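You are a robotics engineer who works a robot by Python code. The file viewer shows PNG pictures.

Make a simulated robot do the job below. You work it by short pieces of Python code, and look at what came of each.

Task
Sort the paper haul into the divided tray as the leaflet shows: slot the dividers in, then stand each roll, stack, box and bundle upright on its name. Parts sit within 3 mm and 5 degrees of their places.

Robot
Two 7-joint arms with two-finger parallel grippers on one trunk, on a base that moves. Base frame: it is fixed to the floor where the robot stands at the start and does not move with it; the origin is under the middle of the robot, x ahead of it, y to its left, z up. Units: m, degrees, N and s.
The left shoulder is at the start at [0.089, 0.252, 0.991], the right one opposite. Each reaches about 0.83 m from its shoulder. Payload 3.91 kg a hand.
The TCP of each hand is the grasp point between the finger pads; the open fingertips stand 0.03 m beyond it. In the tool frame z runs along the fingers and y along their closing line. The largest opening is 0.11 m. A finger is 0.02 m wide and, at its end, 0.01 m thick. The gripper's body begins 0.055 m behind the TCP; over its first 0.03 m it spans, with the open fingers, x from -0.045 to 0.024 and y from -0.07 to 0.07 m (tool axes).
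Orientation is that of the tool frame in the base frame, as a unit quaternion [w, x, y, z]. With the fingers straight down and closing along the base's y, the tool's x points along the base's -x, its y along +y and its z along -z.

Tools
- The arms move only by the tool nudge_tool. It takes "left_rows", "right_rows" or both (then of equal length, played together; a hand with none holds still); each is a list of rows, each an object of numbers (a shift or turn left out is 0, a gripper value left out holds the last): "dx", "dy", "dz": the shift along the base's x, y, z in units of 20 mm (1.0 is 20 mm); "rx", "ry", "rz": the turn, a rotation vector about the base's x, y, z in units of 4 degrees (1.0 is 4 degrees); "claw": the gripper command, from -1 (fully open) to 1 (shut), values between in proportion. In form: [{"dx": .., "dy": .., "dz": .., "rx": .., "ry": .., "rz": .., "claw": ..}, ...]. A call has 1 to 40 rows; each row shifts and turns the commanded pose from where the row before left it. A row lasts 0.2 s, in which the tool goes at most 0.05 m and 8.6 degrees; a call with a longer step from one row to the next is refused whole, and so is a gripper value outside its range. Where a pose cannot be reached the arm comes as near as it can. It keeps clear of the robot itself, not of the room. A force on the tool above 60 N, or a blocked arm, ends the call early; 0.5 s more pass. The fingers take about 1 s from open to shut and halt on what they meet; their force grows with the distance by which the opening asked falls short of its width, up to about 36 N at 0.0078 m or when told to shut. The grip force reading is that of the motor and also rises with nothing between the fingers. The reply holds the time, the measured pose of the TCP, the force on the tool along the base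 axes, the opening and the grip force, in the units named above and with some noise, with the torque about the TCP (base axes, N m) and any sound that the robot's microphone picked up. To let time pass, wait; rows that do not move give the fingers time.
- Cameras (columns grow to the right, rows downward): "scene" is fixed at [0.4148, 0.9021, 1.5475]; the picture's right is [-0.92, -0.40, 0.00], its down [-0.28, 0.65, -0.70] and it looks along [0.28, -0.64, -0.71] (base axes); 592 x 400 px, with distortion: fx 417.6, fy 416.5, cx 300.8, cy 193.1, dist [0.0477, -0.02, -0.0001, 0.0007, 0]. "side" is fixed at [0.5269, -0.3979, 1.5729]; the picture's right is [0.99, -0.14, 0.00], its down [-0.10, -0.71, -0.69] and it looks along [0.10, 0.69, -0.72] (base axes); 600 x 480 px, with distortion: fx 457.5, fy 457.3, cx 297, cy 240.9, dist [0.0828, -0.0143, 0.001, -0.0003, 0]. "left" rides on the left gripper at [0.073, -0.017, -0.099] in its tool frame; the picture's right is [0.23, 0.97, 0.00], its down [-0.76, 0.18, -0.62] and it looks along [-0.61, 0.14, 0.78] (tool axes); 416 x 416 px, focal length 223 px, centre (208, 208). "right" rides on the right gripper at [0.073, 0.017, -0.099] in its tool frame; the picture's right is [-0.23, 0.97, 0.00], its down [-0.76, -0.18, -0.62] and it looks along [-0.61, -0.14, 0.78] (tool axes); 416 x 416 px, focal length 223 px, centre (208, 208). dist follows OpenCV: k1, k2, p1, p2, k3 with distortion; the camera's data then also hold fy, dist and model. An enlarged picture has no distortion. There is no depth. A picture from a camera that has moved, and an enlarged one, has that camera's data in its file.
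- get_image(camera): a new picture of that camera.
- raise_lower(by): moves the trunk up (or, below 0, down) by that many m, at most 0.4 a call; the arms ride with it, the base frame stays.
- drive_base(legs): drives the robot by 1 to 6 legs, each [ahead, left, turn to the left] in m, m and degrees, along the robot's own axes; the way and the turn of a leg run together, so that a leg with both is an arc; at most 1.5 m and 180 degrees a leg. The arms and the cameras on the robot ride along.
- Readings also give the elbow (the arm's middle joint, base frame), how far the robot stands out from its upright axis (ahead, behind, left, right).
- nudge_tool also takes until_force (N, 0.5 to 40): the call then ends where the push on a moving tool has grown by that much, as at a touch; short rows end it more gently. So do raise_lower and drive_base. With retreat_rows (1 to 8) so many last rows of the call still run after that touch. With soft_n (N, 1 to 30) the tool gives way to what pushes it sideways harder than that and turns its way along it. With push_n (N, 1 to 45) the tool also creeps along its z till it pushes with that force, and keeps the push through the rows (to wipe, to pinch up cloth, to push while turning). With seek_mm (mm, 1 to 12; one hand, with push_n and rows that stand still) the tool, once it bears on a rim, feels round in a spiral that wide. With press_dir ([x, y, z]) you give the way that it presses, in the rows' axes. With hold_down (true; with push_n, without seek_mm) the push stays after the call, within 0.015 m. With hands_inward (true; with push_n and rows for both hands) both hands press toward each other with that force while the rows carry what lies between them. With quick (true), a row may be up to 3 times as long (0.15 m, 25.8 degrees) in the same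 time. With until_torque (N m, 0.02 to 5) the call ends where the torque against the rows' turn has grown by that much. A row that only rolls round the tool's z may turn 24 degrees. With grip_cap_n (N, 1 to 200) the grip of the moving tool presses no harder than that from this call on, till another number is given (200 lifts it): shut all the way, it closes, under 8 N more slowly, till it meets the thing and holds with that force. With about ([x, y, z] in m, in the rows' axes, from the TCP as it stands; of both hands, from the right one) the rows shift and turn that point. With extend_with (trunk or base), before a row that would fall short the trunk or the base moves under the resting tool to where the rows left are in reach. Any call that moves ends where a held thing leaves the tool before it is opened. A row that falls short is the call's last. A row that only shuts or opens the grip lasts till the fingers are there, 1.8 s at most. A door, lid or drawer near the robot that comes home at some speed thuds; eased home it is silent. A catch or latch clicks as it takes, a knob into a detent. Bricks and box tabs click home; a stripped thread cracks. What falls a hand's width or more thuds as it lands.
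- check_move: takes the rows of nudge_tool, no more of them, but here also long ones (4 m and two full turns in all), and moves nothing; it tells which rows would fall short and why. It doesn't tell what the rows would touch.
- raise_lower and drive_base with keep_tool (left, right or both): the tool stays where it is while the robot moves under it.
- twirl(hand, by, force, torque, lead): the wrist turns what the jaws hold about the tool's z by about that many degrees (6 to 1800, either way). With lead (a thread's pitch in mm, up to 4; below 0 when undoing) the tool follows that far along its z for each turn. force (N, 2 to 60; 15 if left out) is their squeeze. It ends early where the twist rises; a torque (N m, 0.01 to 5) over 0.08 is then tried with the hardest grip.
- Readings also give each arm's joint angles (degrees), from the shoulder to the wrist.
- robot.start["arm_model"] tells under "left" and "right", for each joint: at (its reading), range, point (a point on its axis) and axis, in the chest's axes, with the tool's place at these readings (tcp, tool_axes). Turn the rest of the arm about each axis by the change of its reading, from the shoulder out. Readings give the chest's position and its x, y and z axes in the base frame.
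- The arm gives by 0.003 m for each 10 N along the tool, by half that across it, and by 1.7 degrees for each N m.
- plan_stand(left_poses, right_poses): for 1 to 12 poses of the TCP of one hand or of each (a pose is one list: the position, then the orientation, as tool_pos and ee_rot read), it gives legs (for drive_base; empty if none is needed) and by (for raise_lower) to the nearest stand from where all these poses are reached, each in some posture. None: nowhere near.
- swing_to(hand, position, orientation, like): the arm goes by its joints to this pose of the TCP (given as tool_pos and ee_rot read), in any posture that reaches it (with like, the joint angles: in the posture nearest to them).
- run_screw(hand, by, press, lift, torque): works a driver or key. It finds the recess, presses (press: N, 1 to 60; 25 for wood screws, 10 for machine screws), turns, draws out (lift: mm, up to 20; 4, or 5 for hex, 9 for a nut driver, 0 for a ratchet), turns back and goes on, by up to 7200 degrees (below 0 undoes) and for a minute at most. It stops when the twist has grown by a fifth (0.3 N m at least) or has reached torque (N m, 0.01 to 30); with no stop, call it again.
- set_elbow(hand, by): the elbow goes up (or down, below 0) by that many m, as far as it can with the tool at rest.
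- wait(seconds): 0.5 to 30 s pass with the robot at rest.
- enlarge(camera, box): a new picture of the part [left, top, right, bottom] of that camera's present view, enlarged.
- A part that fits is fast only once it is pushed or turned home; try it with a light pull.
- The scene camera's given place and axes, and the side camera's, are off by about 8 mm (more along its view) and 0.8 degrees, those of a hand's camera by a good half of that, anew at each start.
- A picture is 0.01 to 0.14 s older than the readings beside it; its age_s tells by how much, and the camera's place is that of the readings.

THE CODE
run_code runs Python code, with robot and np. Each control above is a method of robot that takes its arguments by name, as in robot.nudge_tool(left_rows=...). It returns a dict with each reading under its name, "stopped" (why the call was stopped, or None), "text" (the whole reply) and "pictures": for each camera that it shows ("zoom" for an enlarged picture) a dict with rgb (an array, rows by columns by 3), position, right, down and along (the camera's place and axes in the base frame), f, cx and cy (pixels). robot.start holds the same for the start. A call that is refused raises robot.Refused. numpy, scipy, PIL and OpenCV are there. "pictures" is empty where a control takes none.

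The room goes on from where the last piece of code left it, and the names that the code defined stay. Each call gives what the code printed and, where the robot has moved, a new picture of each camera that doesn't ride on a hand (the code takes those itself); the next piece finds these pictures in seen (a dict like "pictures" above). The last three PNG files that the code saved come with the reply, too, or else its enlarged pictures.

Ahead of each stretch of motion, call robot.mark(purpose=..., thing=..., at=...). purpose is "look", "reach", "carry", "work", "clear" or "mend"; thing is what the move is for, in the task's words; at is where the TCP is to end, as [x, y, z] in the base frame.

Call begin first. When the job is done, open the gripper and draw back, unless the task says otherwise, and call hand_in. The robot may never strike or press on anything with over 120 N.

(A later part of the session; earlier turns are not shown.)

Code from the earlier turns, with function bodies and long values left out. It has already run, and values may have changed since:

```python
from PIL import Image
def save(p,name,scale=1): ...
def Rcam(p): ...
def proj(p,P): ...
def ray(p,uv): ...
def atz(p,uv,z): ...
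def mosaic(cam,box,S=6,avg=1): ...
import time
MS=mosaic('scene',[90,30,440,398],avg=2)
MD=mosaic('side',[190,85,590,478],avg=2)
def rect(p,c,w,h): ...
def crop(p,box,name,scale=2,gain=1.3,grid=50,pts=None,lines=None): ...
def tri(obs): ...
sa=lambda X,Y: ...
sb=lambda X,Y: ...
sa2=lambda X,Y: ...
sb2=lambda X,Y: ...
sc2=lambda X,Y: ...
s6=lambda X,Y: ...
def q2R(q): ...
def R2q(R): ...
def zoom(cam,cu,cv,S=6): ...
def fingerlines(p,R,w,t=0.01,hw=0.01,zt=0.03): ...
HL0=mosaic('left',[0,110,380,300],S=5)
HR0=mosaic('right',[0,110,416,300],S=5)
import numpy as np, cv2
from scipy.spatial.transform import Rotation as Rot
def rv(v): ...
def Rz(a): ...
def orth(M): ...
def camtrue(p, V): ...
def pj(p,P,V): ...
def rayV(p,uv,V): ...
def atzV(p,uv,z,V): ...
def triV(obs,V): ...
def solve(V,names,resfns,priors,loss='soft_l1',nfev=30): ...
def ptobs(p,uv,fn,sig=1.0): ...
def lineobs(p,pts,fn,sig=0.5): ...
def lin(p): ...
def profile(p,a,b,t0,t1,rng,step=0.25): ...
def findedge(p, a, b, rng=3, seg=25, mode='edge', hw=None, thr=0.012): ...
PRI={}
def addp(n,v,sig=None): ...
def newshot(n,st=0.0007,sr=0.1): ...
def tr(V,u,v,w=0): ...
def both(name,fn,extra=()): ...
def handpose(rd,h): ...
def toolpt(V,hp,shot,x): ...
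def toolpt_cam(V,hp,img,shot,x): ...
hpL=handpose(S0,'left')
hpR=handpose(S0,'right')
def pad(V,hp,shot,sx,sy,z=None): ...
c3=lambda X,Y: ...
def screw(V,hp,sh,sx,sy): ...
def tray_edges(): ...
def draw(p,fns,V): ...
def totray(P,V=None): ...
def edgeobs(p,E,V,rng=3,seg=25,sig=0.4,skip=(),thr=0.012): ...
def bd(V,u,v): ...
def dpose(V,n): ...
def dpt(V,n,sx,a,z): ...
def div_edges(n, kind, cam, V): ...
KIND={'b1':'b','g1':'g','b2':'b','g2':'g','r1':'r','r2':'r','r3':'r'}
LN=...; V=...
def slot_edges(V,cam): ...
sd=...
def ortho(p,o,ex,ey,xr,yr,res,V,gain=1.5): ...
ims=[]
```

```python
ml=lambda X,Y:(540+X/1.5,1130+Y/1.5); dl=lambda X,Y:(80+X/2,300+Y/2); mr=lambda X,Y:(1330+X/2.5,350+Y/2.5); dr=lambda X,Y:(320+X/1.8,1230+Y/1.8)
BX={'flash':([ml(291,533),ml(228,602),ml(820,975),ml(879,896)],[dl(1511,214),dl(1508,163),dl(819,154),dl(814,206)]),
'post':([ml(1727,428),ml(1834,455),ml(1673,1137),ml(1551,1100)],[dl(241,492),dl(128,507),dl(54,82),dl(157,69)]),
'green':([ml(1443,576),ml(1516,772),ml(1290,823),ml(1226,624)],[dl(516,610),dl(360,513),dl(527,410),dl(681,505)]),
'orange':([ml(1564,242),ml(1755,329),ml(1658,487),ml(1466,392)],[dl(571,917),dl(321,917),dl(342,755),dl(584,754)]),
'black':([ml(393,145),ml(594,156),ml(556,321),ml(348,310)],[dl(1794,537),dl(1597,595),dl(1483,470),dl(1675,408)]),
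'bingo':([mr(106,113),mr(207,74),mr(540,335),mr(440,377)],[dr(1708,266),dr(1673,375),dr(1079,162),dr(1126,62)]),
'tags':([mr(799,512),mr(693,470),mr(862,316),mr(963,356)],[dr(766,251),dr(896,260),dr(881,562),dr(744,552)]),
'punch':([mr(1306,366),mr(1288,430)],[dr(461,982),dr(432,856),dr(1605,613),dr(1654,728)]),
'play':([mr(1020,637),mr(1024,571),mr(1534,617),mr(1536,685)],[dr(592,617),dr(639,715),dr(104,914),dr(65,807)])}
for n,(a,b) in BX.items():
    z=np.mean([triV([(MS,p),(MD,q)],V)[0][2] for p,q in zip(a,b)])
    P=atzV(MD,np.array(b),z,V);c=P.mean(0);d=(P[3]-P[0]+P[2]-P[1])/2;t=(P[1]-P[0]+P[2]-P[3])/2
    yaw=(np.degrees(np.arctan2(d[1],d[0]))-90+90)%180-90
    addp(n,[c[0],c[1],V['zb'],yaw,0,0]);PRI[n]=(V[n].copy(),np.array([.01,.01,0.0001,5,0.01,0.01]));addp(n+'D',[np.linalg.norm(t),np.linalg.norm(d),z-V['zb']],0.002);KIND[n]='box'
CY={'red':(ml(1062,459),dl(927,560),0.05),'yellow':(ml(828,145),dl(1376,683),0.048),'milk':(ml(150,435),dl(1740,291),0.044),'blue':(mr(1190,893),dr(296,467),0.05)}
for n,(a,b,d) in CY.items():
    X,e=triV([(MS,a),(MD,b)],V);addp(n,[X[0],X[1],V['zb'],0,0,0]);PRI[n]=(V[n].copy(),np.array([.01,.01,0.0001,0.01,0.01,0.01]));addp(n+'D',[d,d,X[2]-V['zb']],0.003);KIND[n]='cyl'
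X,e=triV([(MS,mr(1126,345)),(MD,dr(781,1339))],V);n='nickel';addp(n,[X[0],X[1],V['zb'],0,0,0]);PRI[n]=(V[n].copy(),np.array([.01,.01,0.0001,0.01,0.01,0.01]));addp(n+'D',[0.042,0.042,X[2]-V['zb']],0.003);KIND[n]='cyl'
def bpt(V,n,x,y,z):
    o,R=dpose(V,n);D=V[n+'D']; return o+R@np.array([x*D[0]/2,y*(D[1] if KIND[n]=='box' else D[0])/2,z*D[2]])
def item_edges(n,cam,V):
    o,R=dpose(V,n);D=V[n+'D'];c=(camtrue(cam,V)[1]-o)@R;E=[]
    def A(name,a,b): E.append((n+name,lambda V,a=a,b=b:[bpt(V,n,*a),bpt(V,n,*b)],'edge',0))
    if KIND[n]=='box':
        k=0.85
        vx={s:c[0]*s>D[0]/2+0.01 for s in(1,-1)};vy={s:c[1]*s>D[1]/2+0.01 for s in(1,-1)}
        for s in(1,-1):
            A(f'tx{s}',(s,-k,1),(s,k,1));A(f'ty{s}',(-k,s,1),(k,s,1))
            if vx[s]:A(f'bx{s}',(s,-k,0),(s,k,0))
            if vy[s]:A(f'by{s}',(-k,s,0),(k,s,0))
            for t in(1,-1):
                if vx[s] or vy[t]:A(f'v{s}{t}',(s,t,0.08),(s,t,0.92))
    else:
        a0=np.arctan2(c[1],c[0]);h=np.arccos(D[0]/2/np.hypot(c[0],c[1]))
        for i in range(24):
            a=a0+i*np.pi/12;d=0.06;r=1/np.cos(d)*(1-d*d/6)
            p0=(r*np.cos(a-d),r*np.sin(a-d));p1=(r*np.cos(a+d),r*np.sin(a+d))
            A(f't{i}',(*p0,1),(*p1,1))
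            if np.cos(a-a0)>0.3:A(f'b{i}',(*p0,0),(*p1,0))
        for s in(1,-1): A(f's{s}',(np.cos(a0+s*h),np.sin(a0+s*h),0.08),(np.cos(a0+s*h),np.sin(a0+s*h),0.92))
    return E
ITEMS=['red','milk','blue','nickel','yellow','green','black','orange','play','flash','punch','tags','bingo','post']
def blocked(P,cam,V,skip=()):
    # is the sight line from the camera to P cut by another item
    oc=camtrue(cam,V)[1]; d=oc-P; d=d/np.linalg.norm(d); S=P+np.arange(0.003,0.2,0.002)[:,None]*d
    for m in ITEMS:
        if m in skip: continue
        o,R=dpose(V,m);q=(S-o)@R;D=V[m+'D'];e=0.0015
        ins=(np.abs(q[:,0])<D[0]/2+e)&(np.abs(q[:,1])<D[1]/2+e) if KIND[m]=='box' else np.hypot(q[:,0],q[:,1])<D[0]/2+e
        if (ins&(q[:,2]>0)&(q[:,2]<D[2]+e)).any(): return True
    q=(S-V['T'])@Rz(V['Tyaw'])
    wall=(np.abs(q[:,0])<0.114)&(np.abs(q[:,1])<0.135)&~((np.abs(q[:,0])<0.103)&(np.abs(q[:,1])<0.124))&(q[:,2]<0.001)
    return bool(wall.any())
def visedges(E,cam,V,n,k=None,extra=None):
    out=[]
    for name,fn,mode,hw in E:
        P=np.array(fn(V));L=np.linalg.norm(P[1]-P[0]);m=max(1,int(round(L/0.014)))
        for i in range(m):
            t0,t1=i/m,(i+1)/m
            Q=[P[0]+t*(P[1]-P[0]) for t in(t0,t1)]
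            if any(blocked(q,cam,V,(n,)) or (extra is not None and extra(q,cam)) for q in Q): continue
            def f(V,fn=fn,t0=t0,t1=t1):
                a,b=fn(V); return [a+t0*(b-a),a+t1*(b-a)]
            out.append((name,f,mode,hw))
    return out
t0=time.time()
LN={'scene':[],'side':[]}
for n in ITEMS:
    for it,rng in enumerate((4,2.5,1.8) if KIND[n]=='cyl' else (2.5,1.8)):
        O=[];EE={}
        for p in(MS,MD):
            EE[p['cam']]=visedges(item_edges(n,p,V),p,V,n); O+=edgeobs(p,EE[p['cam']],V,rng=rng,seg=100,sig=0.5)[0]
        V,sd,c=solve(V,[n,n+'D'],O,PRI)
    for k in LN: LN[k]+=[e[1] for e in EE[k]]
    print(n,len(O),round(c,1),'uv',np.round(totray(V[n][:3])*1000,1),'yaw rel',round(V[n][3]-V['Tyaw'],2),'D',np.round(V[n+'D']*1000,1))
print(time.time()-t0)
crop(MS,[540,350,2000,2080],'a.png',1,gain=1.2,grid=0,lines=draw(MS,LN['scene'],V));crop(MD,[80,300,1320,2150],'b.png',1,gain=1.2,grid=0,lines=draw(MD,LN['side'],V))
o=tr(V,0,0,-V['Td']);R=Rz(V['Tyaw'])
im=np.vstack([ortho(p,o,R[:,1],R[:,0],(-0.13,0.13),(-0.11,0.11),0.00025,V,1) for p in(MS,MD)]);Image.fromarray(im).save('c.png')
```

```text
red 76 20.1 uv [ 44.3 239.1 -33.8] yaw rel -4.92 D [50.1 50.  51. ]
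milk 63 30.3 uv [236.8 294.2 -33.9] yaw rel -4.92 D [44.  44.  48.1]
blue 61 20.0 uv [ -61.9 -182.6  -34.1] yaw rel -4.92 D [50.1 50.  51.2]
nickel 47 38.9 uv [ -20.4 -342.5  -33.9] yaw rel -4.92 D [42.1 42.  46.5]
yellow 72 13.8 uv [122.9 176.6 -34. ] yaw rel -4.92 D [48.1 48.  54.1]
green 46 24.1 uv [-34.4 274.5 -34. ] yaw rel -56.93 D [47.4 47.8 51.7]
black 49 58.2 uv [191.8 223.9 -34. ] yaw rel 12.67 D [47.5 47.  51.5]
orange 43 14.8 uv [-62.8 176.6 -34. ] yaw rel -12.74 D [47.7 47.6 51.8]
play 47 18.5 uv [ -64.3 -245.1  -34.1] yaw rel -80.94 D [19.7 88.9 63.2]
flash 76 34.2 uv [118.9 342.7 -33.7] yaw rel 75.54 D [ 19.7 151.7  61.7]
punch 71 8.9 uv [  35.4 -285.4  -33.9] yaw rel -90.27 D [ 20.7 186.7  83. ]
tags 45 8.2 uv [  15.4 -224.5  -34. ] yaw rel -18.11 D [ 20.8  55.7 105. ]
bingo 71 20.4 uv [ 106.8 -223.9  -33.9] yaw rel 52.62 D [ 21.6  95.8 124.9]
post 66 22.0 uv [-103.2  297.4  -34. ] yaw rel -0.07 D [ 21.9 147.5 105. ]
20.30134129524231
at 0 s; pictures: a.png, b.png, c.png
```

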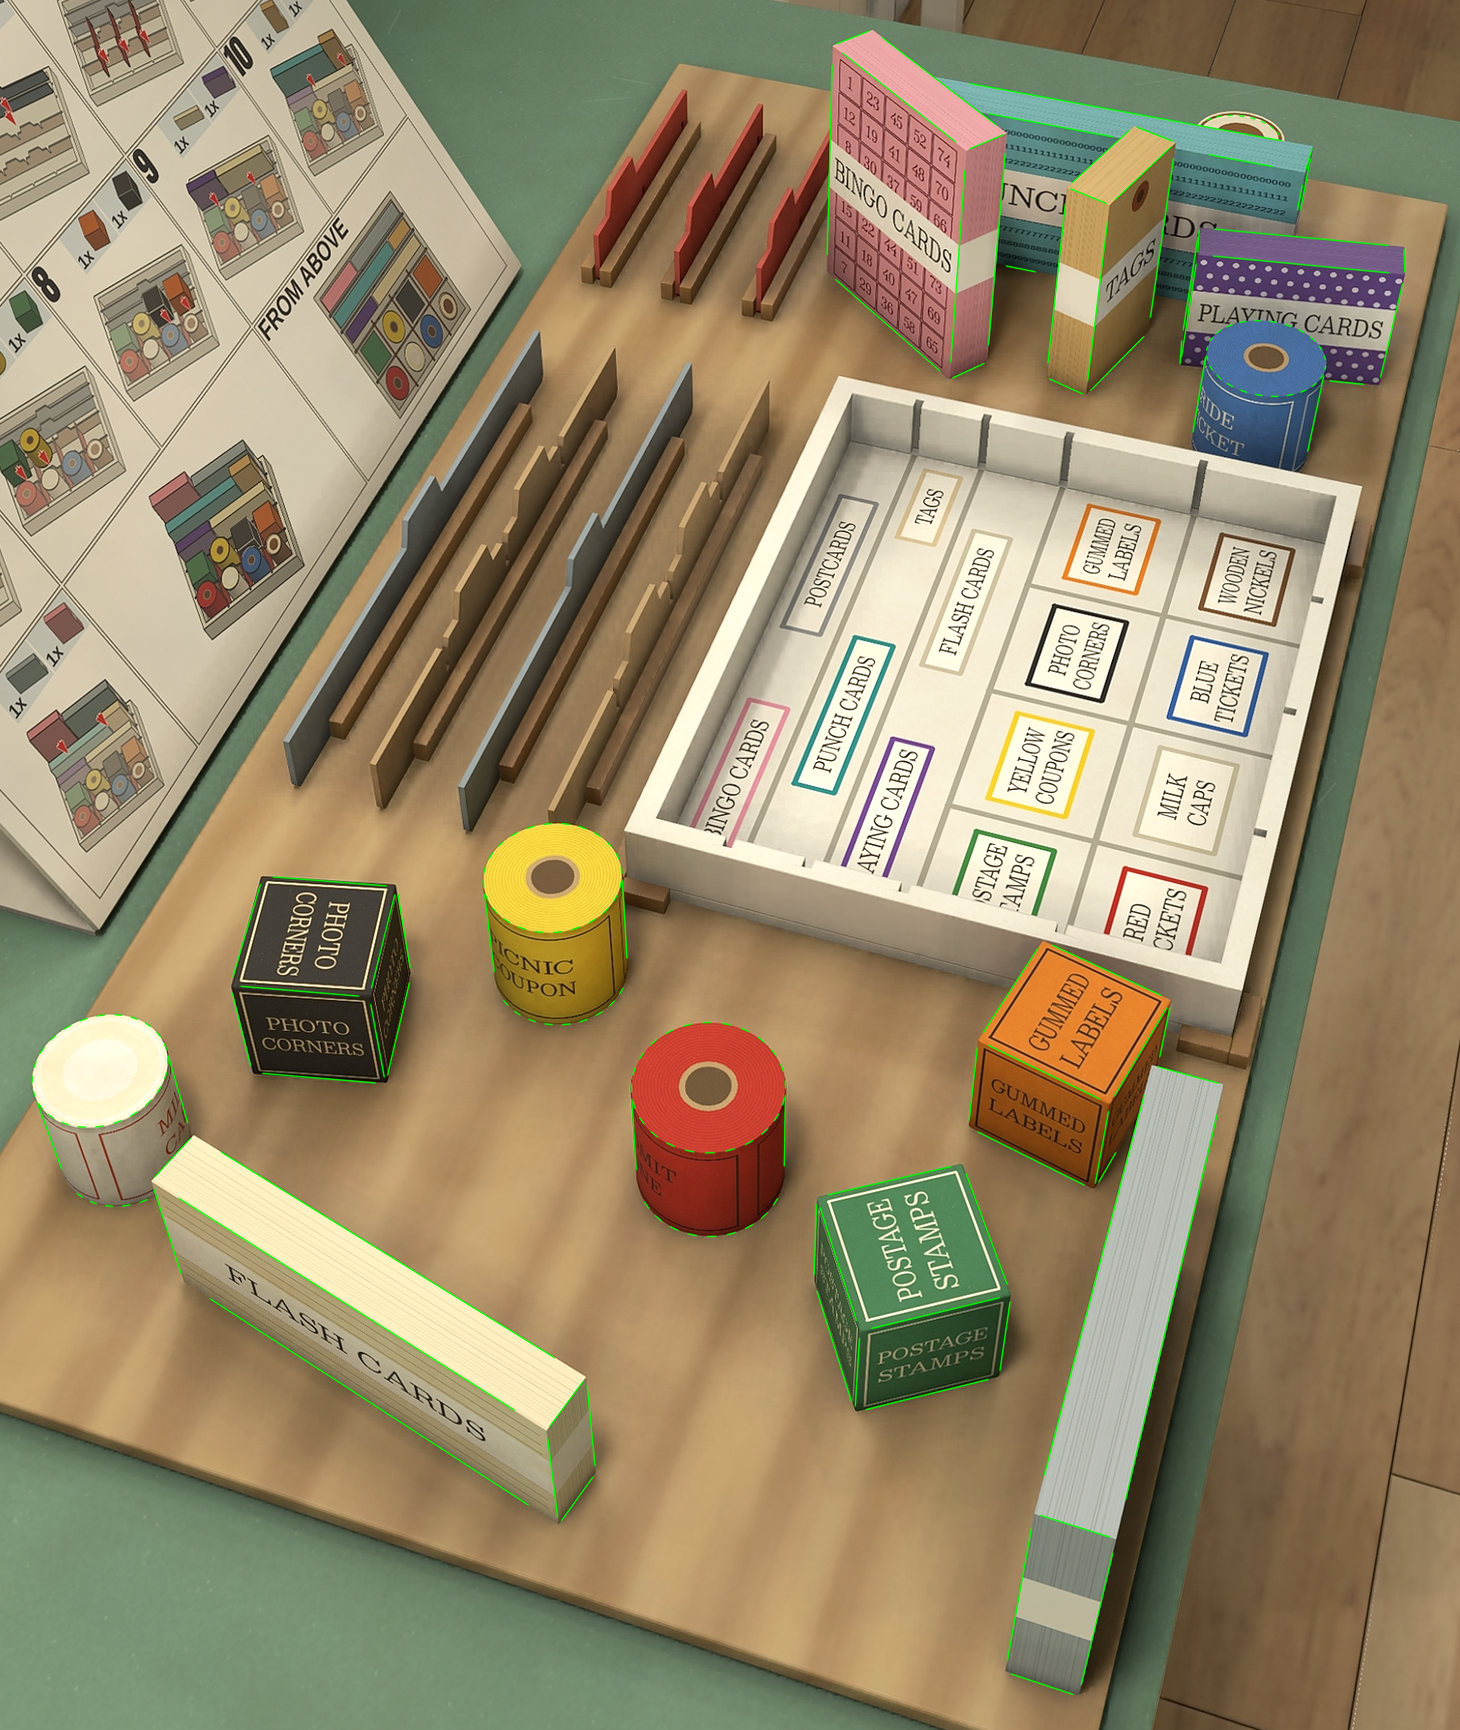

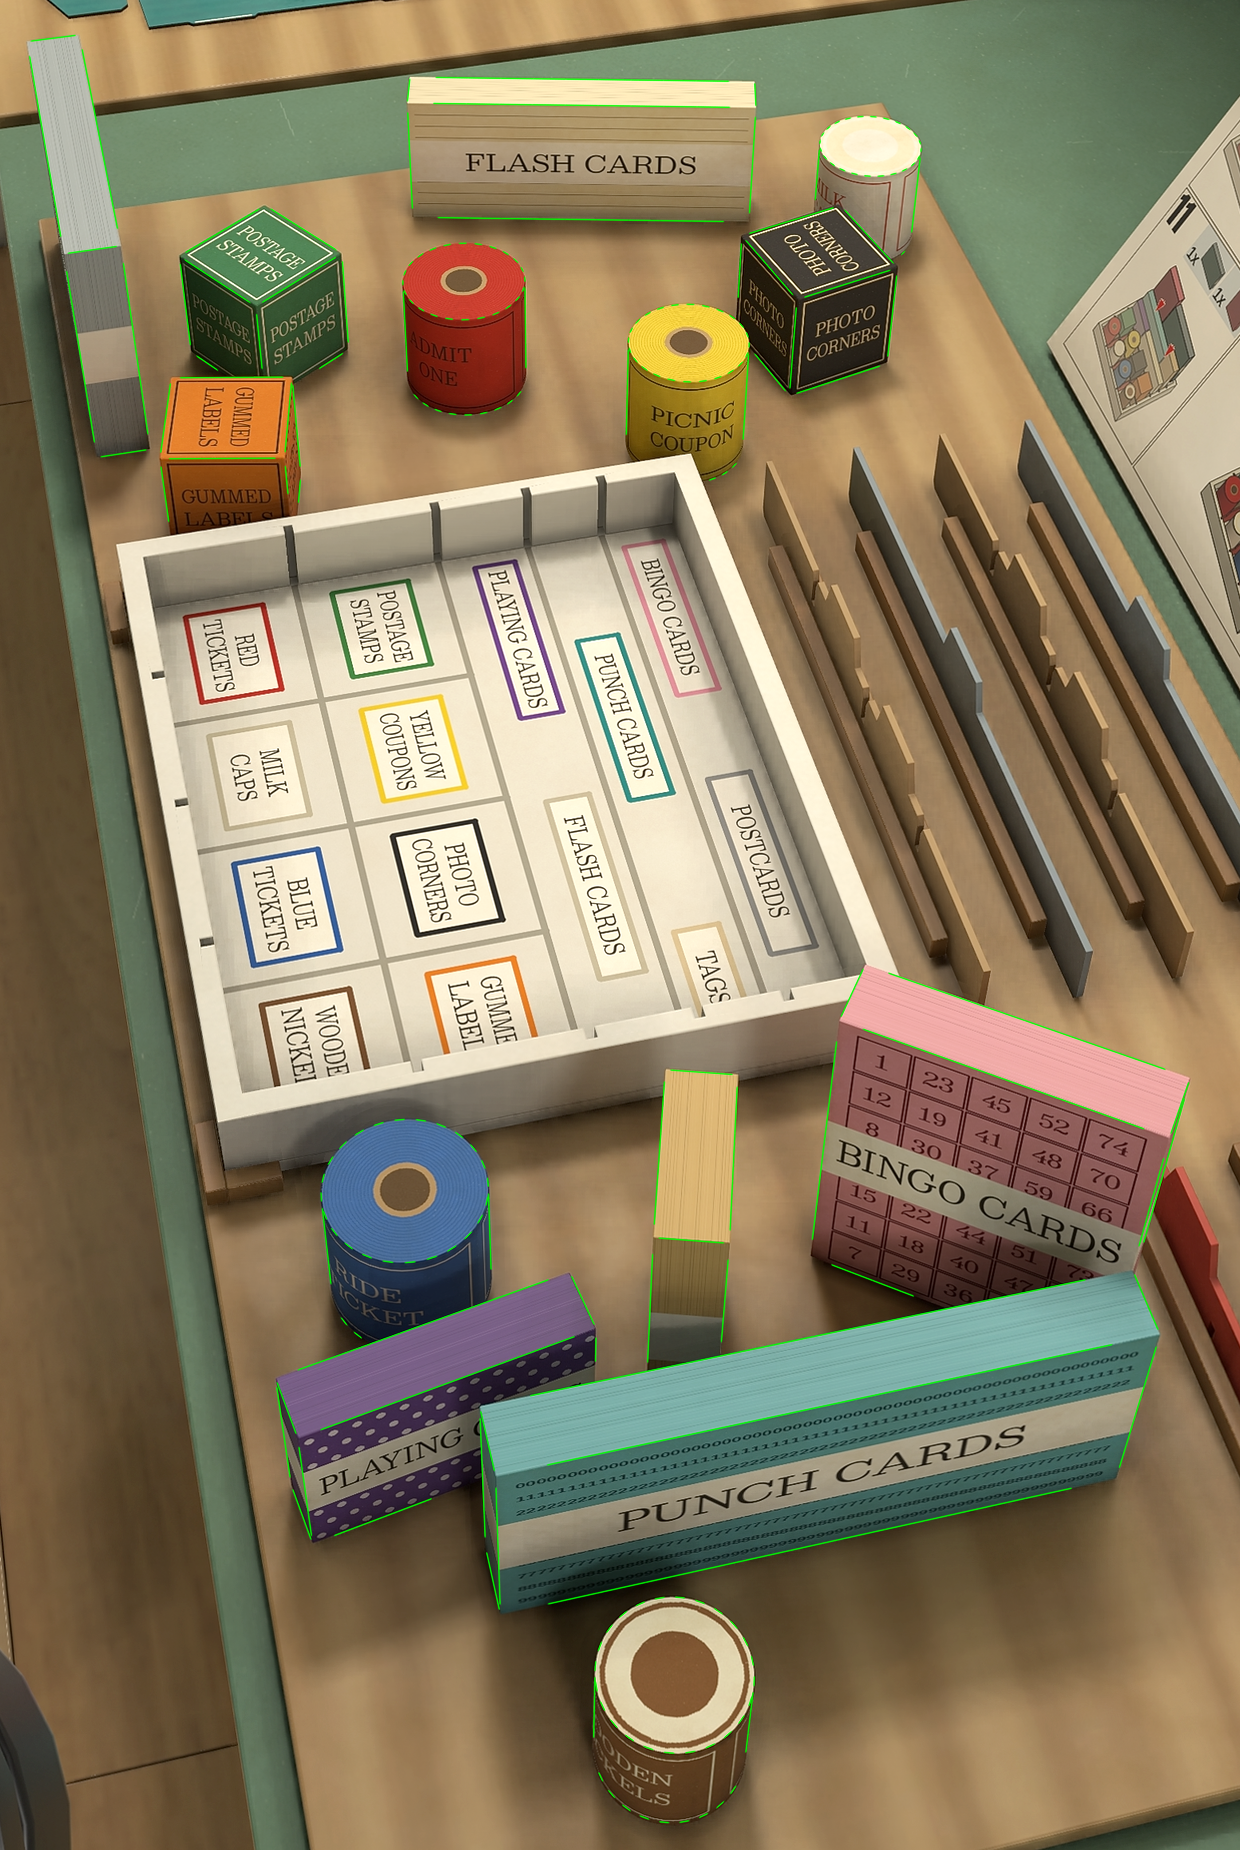

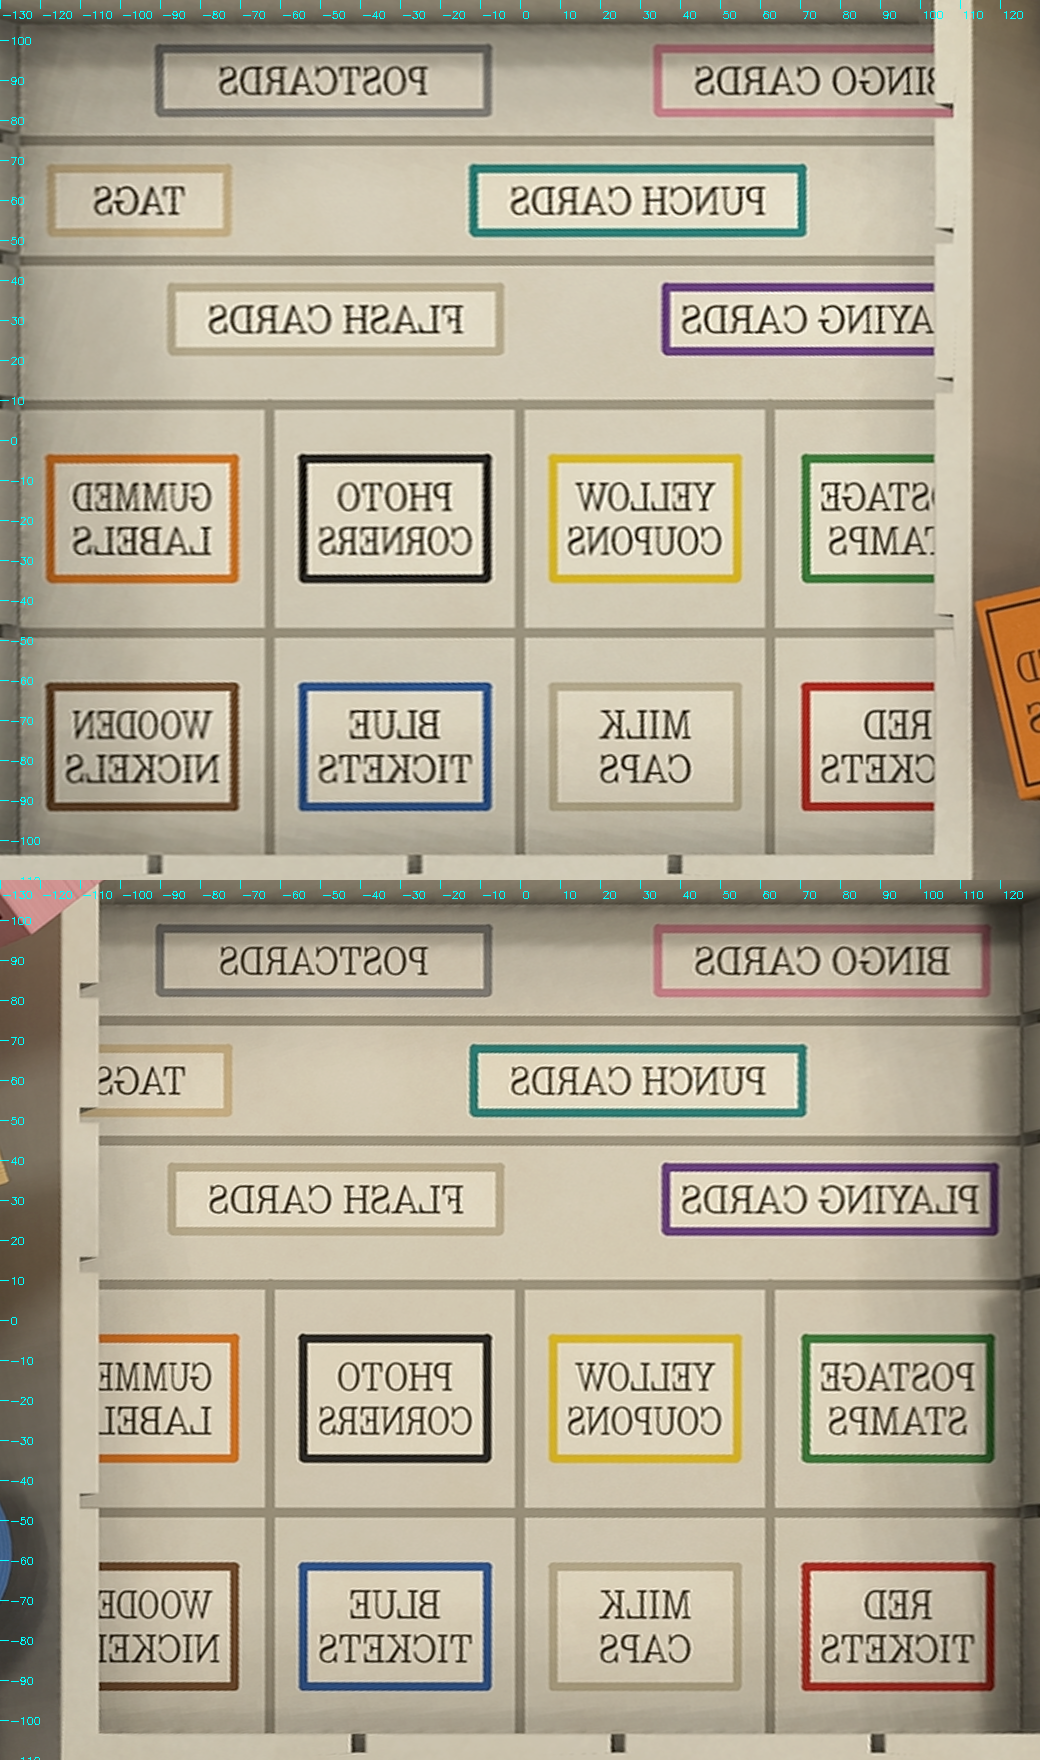

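```python
ims=[]
for H,hp,sh in((HL0,hpL,'t0L'),(HR0,hpR,'t0R')):
    o=toolpt(V,hp,sh,[0.0095,0,0]);R=hp[1]
    ims.append(ortho(H,o,R[:,1],R[:,2],(-0.085,0.085),(-0.06,0.04),0.00012,V,2.5))
Image.fromarray(np.vstack(ims)).save('a.png')
G1=mosaic('scene',[470,100,570,240],S=6);G1['cam']='scene'
G2=mosaic('side',[85,50,185,140],S=6);G2['cam']='side'
ims=[]
o=toolpt(V,hpL,'t0L',[0,0.05,0]);R=hpL[1]
ims.append(ortho(G1,o,R[:,0],-R[:,2],(-0.08,0.08),(-0.04,0.18),0.00025,V,2))
o=toolpt(V,hpL,'t0L',[0,-0.05,0])
ims.append(ortho(G2,o,R[:,0],-R[:,2],(-0.08,0.08),(-0.04,0.18),0.00025,V,2))
Image.fromarray(np.hstack(ims)).save('b.png')
for k,a,b in(('leaf_br',s6(637,372),s6(947,864)),('leaf_bl',s6(385,767),s6(678,386))): print(k,totray(triV([(MS,a),(MD,b)],V)[0]))
print('table corner',totray(atzV(MS,s6(1221,286),0.804,V)),totray(atzV(MD,s6(44,258),0.804,V)))
R0t=q2R([0,0,1,0])
def Rt(psi): return Rz(psi)@R0t
def pose(u,v,z,psi):
    P=tr(V,u,v);return [float(P[0]),float(P[1]),float(z)]+R2q(Rt(psi+V['Tyaw']))
Lp=[pose(0.252,0,0.86,90),pose(0.252,0,0.93,90),pose(-0.048,0,0.87,90),pose(0.237,0.294,0.88,0),pose(-0.103,0.297,0.93,90),pose(-0.103,0.297,1.05,90),pose(-0.0765,0.094,0.88,90),pose(-0.02,-0.094,0.88,0),pose(0.09,-0.049,1.05,90)]
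Rp=[pose(0.252,-0.29,0.86,-90),pose(-0.02,0.0625,0.86,0),pose(-0.0765,-0.031,0.88,-90),pose(-0.02,-0.342,0.87,-90),pose(0.09,0.075,1.07,-90),pose(0.03,0.0775,0.89,-90)]
print(robot.plan_stand(left_poses=Lp,right_poses=Rp))
```

```text
leaf_br [ 0.2957 -0.2096 -0.041 ]
leaf_bl [ 0.2947  0.2087 -0.0398]
table corner [-0.1363 -0.4754 -0.0422] [-0.1355  0.4746 -0.0422]
{'stopped': None, 'text': 'legs: None\nby: None', 'legs': None, 'by': None, 'pictures': {}}
at 0 s; pictures: scene, side, a.png, b.png
```

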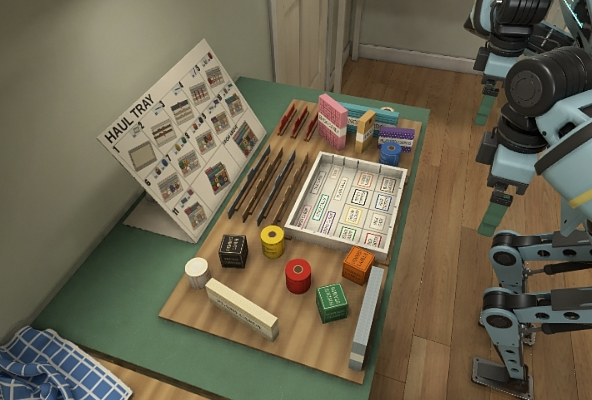

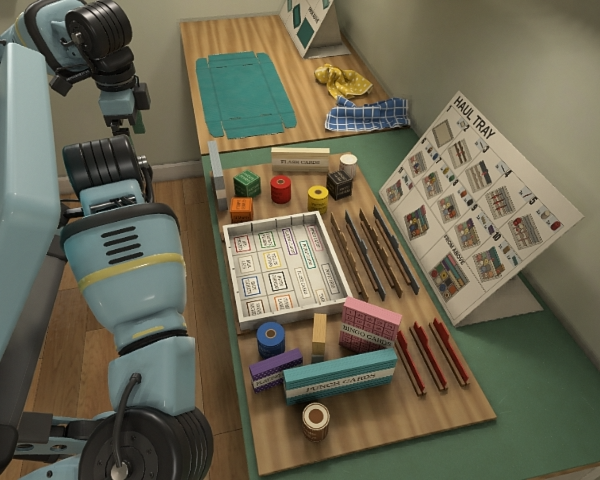

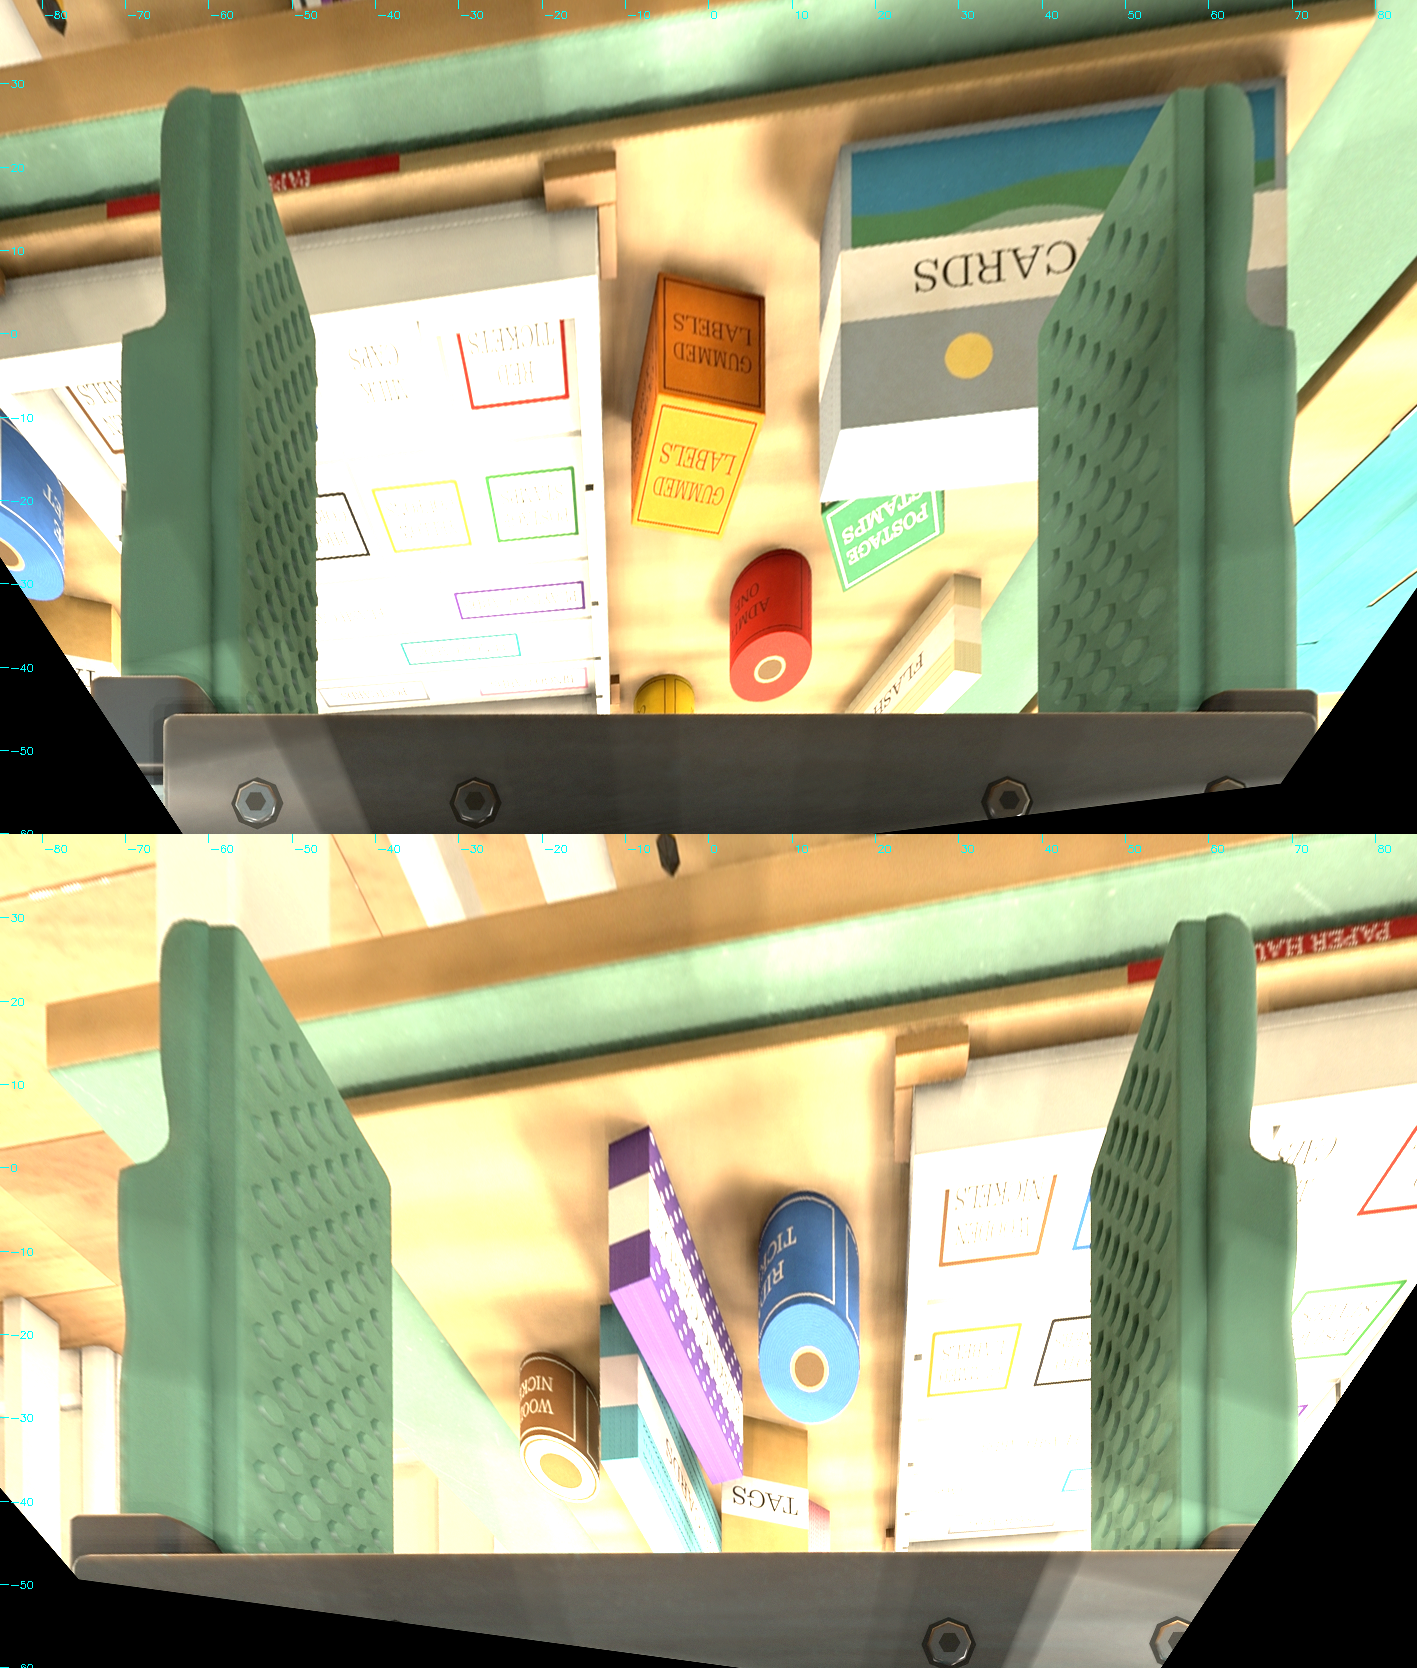

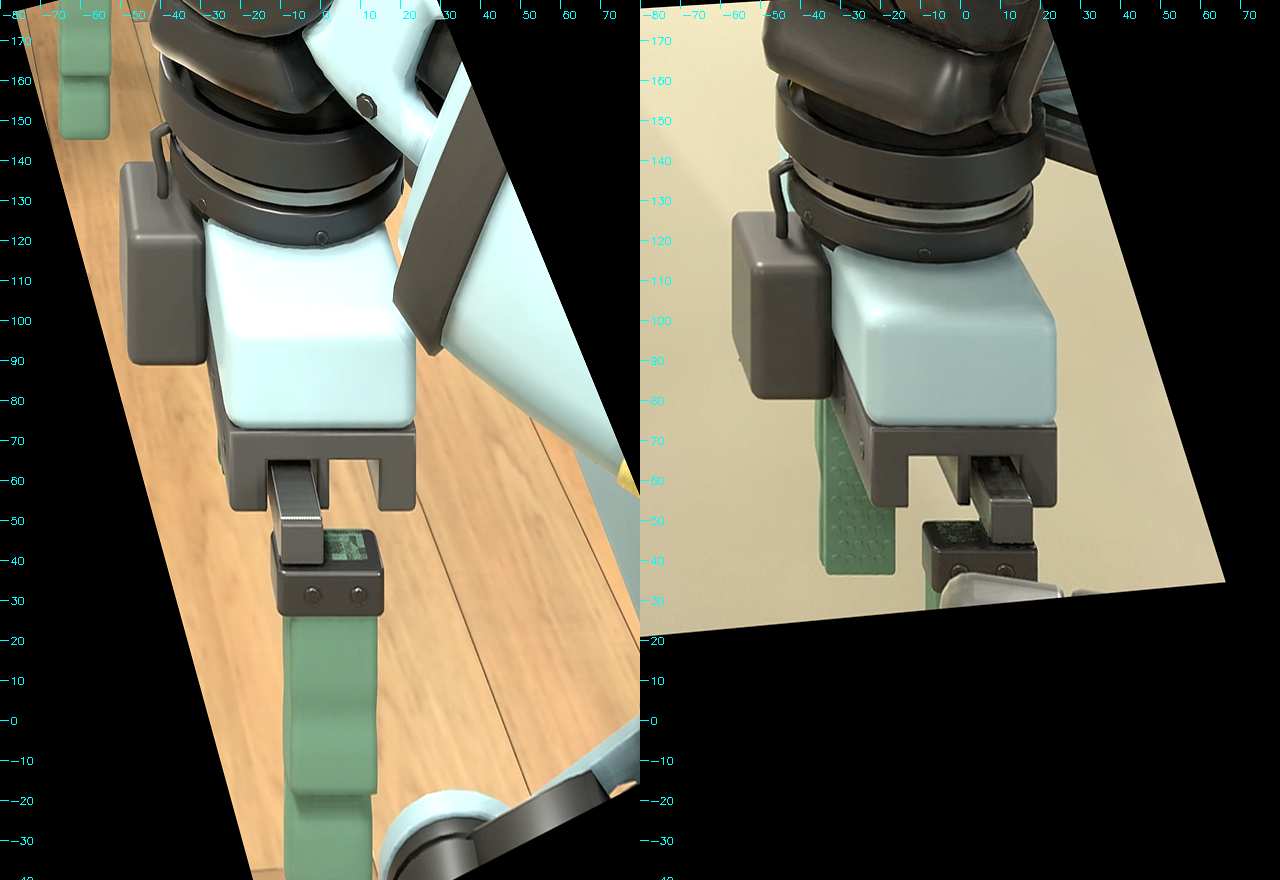

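```python
def ps(**k):
    r=robot.plan_stand(**k); return r['legs'],r['by']
for i,p in enumerate(Lp): print('L',i,ps(left_poses=[p]))
for i,p in enumerate(Rp): print('R',i,ps(right_poses=[p]))
print('Ldiv',ps(left_poses=Lp[:3]))
print('Lall',ps(left_poses=Lp))
print('Rall',ps(right_poses=Rp))
print('div',ps(left_poses=Lp[:3],right_poses=Rp[:2]))
```

```text
L 0 ([[0.225, 0.0, 0.0]], 0.0)
L 1 ([[0.3, 0.075, 0.0]], 0.0)
L 2 ([], 0.0)
L 3 ([[0.225, 0.15, 0.0]], 0.0)
L 4 ([], 0.0)
L 5 ([], 0.1)
L 6 ([], 0.0)
L 7 ([], 0.0)
L 8 ([[0.15, 0.0, 0.0]], 0.0)
R 0 ([[0.3, 0.075, 0.0]], 0.0)
R 1 ([[0.15, 0.225, 0.0]], 0.0)
R 2 ([[0.075, 0.15, 0.0]], 0.0)
R 3 ([[0.075, 0.0, 0.0]], 0.0)
R 4 ([[0.225, 0.225, 0.0], [0.0, 0.0, 15.0]], 0.0)
R 5 ([[0.15, 0.225, 0.0]], 0.0)
Ldiv ([[0.3, 0.225, 0.0]], 0.1)
Lall ([[0.225, 0.0, 0.0]], -0.1)
Rall ([[0.15, 0.15, 0.0], [0.0, 0.0, 30.0]], 0.1)
div ([[0.3, 0.225, 0.0]], 0.1)
at 0 s; pictures: scene, side
```

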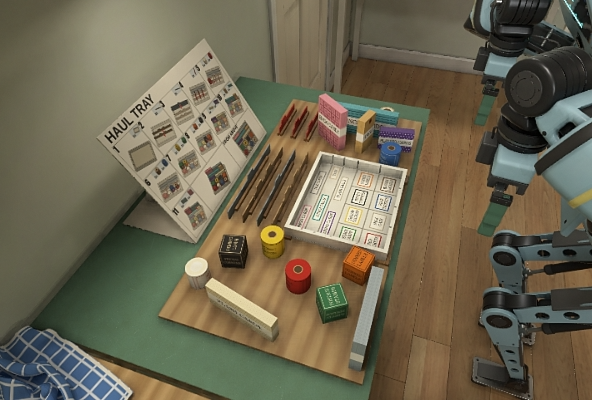

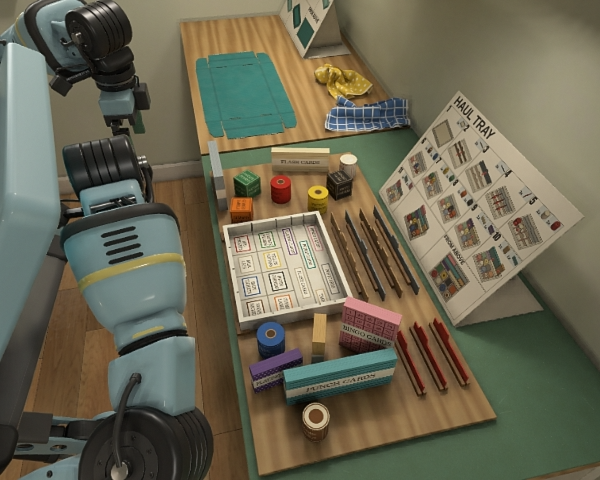

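```python
AM=robot.start['arm_model']
ARM={}
for h in('left','right'):
    m=AM[h];ax=np.array(m['axis']);ax/=np.linalg.norm(ax,axis=1)[:,None]
    ARM[h]=dict(at=np.array(m['at']),rng=np.array(m['range']),pt=np.array(m['point']),ax=ax,tcp=np.array(m['tcp']),R=orth(np.array(m['tool_axes']).T))
def fk(h,q):
    m=ARM[h];R=np.eye(3);t=np.zeros(3);P=[];A=[]
    for i in range(7):
        p=R@m['pt'][i]+t;a=R@m['ax'][i];P.append(p);A.append(a)
        Ri=rv(a*np.radians(q[i]-m['at'][i]));R=Ri@R;t=Ri@(t-p)+p
    return R@m['tcp']+t,R@m['R'],np.array(P),np.array(A)
def ik(h,p,R,q0,it=60,center=0.0):
    m=ARM[h];q=np.array(q0,float);lo,hi=m['rng'].T
    for k in range(it):
        pp,RR,P,A=fk(h,q)
        e=np.r_[p-pp,0.3*Rot.from_matrix(R@RR.T).as_rotvec()]
        if np.linalg.norm(e)<2e-5 and (center==0 or k>it-5): break
        J=np.vstack([np.cross(A,pp-P).T,0.3*A.T]);act=np.ones(7,bool)
        for _ in range(3):
            Jw=J*act;Ji=Jw.T@np.linalg.inv(Jw@Jw.T+1e-4*np.eye(6));dq=Ji@e
            if center and k<it-6:
                x=(q-(lo+hi)/2)/((hi-lo)/2);dq=dq+(np.eye(7)-Ji@Jw)@(-center*x**5*act)
            bad=((q<=lo)&(dq<0))|((q>=hi)&(dq>0))
            if not (bad&act).any():break
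            act&=~bad
        dq=np.degrees(dq);s=np.abs(dq).max()
        if s>15:dq*=15/s
        q=np.clip(q+dq,lo,hi)
    pp,RR,P,A=fk(h,q)
    return q,np.linalg.norm(np.r_[p-pp,0.3*Rot.from_matrix(R@RR.T).as_rotvec()]),P
def chest(rd): return np.array(rd['chest position']),np.array(rd['chest axes']).T
def chestguess(u,v,by,pitch,head=0):
    b=tr(V,u,v);Rb=Rz(V['Tyaw']+head);Rc=Rb@rv([0,np.radians(pitch),0])
    return np.array([b[0],b[1],1.004+by])+Rb@np.array([0.0756*np.sin(np.radians(pitch))/0.59,0,0]),Rc
print(fk('left',ARM['left']['at'])[:2])
def evalposes(h,poses,ch):
    c,Rc=ch;q=ARM[h]['at'].copy()
    for p in poses:
        P=(np.array(p[:3])-c)@Rc;R=Rc.T@q2R(p[3:])
        q,e,PP=ik(h,P,R,q,it=80,center=0.3)
        print(h,np.round(totray(p[:3])[:2],3),round(p[2],2),'err',round(e,4),np.round(q).astype(int),'elbow',np.round(totray(Rc@PP[3]+c),2))
for ch in(chestguess(-0.33,-0.03,0.12,25),chestguess(-0.33,-0.03,0.2,15)):
    evalposes('left',Lp,ch);evalposes('right',Rp,ch);print()
```

```text
(array([0.1503, 0.3816, 0.214 ]), array([[-0.8068, -0.0003,  0.5908],
       [-0.0003,  1.    ,  0.0001],
       [-0.5908, -0.0001, -0.8068]]))
left [0.252 0.   ] 0.86 err 0.1106 [-66 147  82  99 -93  71 -24] elbow [0.04 0.38 0.26]
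left [0.252 0.   ] 0.93 err 0.1757 [-56 147  79  88 -84  79 -15] elbow [0.03 0.38 0.31]
left [-0.048 -0.   ] 0.87 err 0.0696 [ -66  147   79  141 -100   77   18] elbow [0.04 0.38 0.26]
left [0.237 0.294] 0.88 err 0.0 [ -44  136   50   88  -73   66 -145] elbow [-0.01  0.44  0.34]
left [-0.103  0.297] 0.93 err 0.0711 [  6  84  23 144 -84  99 -37] elbow [-0.24  0.55  0.24]
left [-0.103  0.297] 1.05 err 0.039 [ 51 124  -3 144 -48  81 -49] elbow [-0.31  0.5   0.45]
left [-0.076  0.094] 0.88 err 0.0261 [-66 147  79 144 -97  84  21] elbow [0.04 0.38 0.26]
left [-0.02  -0.094] 0.88 err 0.1433 [-66 147  83 135 -98  71 -77] elbow [0.04 0.38 0.26]
left [ 0.09  -0.049] 1.05 err 0.1737 [-53 147  99 109 -78  91  10] elbow [0.03 0.38 0.34]
right [ 0.252 -0.29 ] 0.86 err 0.0 [106  41 -87  85  84 -86 133] elbow [ 0.01 -0.48  0.23]
right [-0.02   0.063] 0.86 err 0.0 [111  -4 -99 108  84 -83 113] elbow [ 0.07 -0.23  0.24]
right [-0.077 -0.031] 0.88 err 0.0957 [  60   14  -64  131   48 -115  172] elbow [-0.06 -0.34  0.01]
right [-0.02  -0.342] 0.87 err 0.0039 [ 75  79 -62 144  78 -89 153] elbow [-0.18 -0.6   0.22]
right [0.09  0.075] 1.07 err 0.0318 [ 117  -11  -65   76   86 -115  172] elbow [ 0.06 -0.19  0.29]
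right [0.03  0.078] 0.89 err 0.0408 [  79   -9  -65   94   53 -115  172] elbow [ 0.01 -0.2   0.09]

left [0.252 0.   ] 0.86 err 0.1538 [-66 147  61 100 -88  52 -25] elbow [0.01 0.38 0.38]
left [0.252 0.   ] 0.93 err 0.1322 [-66 147  69  99 -86  61 -26] elbow [0.01 0.38 0.39]
left [-0.048 -0.   ] 0.87 err 0.0994 [ -66  147   57  137 -107   57   16] elbow [0.01 0.38 0.38]
left [0.237 0.294] 0.88 err 0.0 [ -63  144   44   78  -69   55 -149] elbow [0.   0.4  0.39]
left [-0.103  0.297] 0.93 err 0.0433 [ -17  111    1  144 -102   57  -27] elbow [-0.19  0.53  0.44]
left [-0.103  0.297] 1.05 err 0.0526 [ 19 119  -5 144 -67  69 -44] elbow [-0.26  0.51  0.51]
left [-0.076  0.094] 0.88 err 0.0284 [ -66  147   51  143 -114   62   23] elbow [0.01 0.38 0.38]
left [-0.02  -0.094] 0.88 err 0.1693 [ -66  147   64  133 -101   55  -79] elbow [0.01 0.38 0.39]
left [ 0.09  -0.049] 1.05 err 0.1059 [-66 147  87 119 -83  78  -4] elbow [0.01 0.38 0.4 ]
right [ 0.252 -0.29 ] 0.86 err 0.0 [ 84  35 -81  73  75 -82 127] elbow [-0.01 -0.45  0.25]
right [-0.02   0.063] 0.86 err 0.0 [  87   -2 -100  101   70  -85  106] elbow [ 0.04 -0.24  0.24]
right [-0.077 -0.031] 0.88 err 0.0395 [  44   12  -68  125   37 -115  172] elbow [-0.11 -0.33  0.07]
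right [-0.02  -0.342] 0.87 err 0.0 [ 37  70 -46 136  61 -89 148] elbow [-0.21 -0.59  0.24]
right [0.09  0.075] 1.07 err 0.0134 [  92  -10  -64   81   71 -115  172] elbow [ 0.04 -0.2   0.29]
right [0.03  0.078] 0.89 err 0.0 [  59   -9  -65   92   40 -115  169] elbow [-0.04 -0.2   0.13]
at 0 s; pictures: none, as the robot has not moved
```

```python
for h in ARM:
    p,R,P,A=fk(h,np.zeros(7));print(h,p,'\n',R,'\n',P,'\n',A)
```

```text
left [ 0.0201  0.2519 -0.83  ] 
 [[-1.     -0.0001  0.    ]
 [-0.0001  1.     -0.0001]
 [-0.     -0.0001 -1.    ]] 
 [[ 0.02    0.182   0.    ]
 [ 0.02    0.252   0.    ]
 [ 0.0199  0.252  -0.0998]
 [ 0.05    0.252  -0.3328]
 [ 0.02    0.252  -0.4311]
 [ 0.0201  0.2519 -0.6399]
 [ 0.0201  0.2519 -0.6949]] 
 [[ 0.     -1.      0.    ]
 [ 1.      0.      0.0001]
 [-0.0001  0.      1.    ]
 [-0.     -1.      0.    ]
 [-0.      0.0001  1.    ]
 [ 0.0001 -1.      0.    ]
 [-0.      0.0001  1.    ]]
right [ 0.0198 -0.252  -0.83  ] 
 [[-1.     -0.0001 -0.0001]
 [-0.0001  1.      0.0001]
 [ 0.0001  0.0001 -1.    ]] 
 [[ 0.02   -0.182   0.    ]
 [ 0.02   -0.252   0.    ]
 [ 0.02   -0.252  -0.0998]
 [ 0.0499 -0.252  -0.3328]
 [ 0.0199 -0.252  -0.4311]
 [ 0.0199 -0.2519 -0.64  ]
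 [ 0.0198 -0.2519 -0.695 ]] 
 [[ 0.     -1.      0.    ]
 [-1.      0.      0.0001]
 [ 0.     -0.     -1.    ]
 [ 0.0001 -1.     -0.    ]
 [-0.      0.     -1.    ]
 [ 0.0001 -1.     -0.0001]
 [-0.0001  0.0001 -1.    ]]
at 0 s; pictures: none, as the robot has not moved
```

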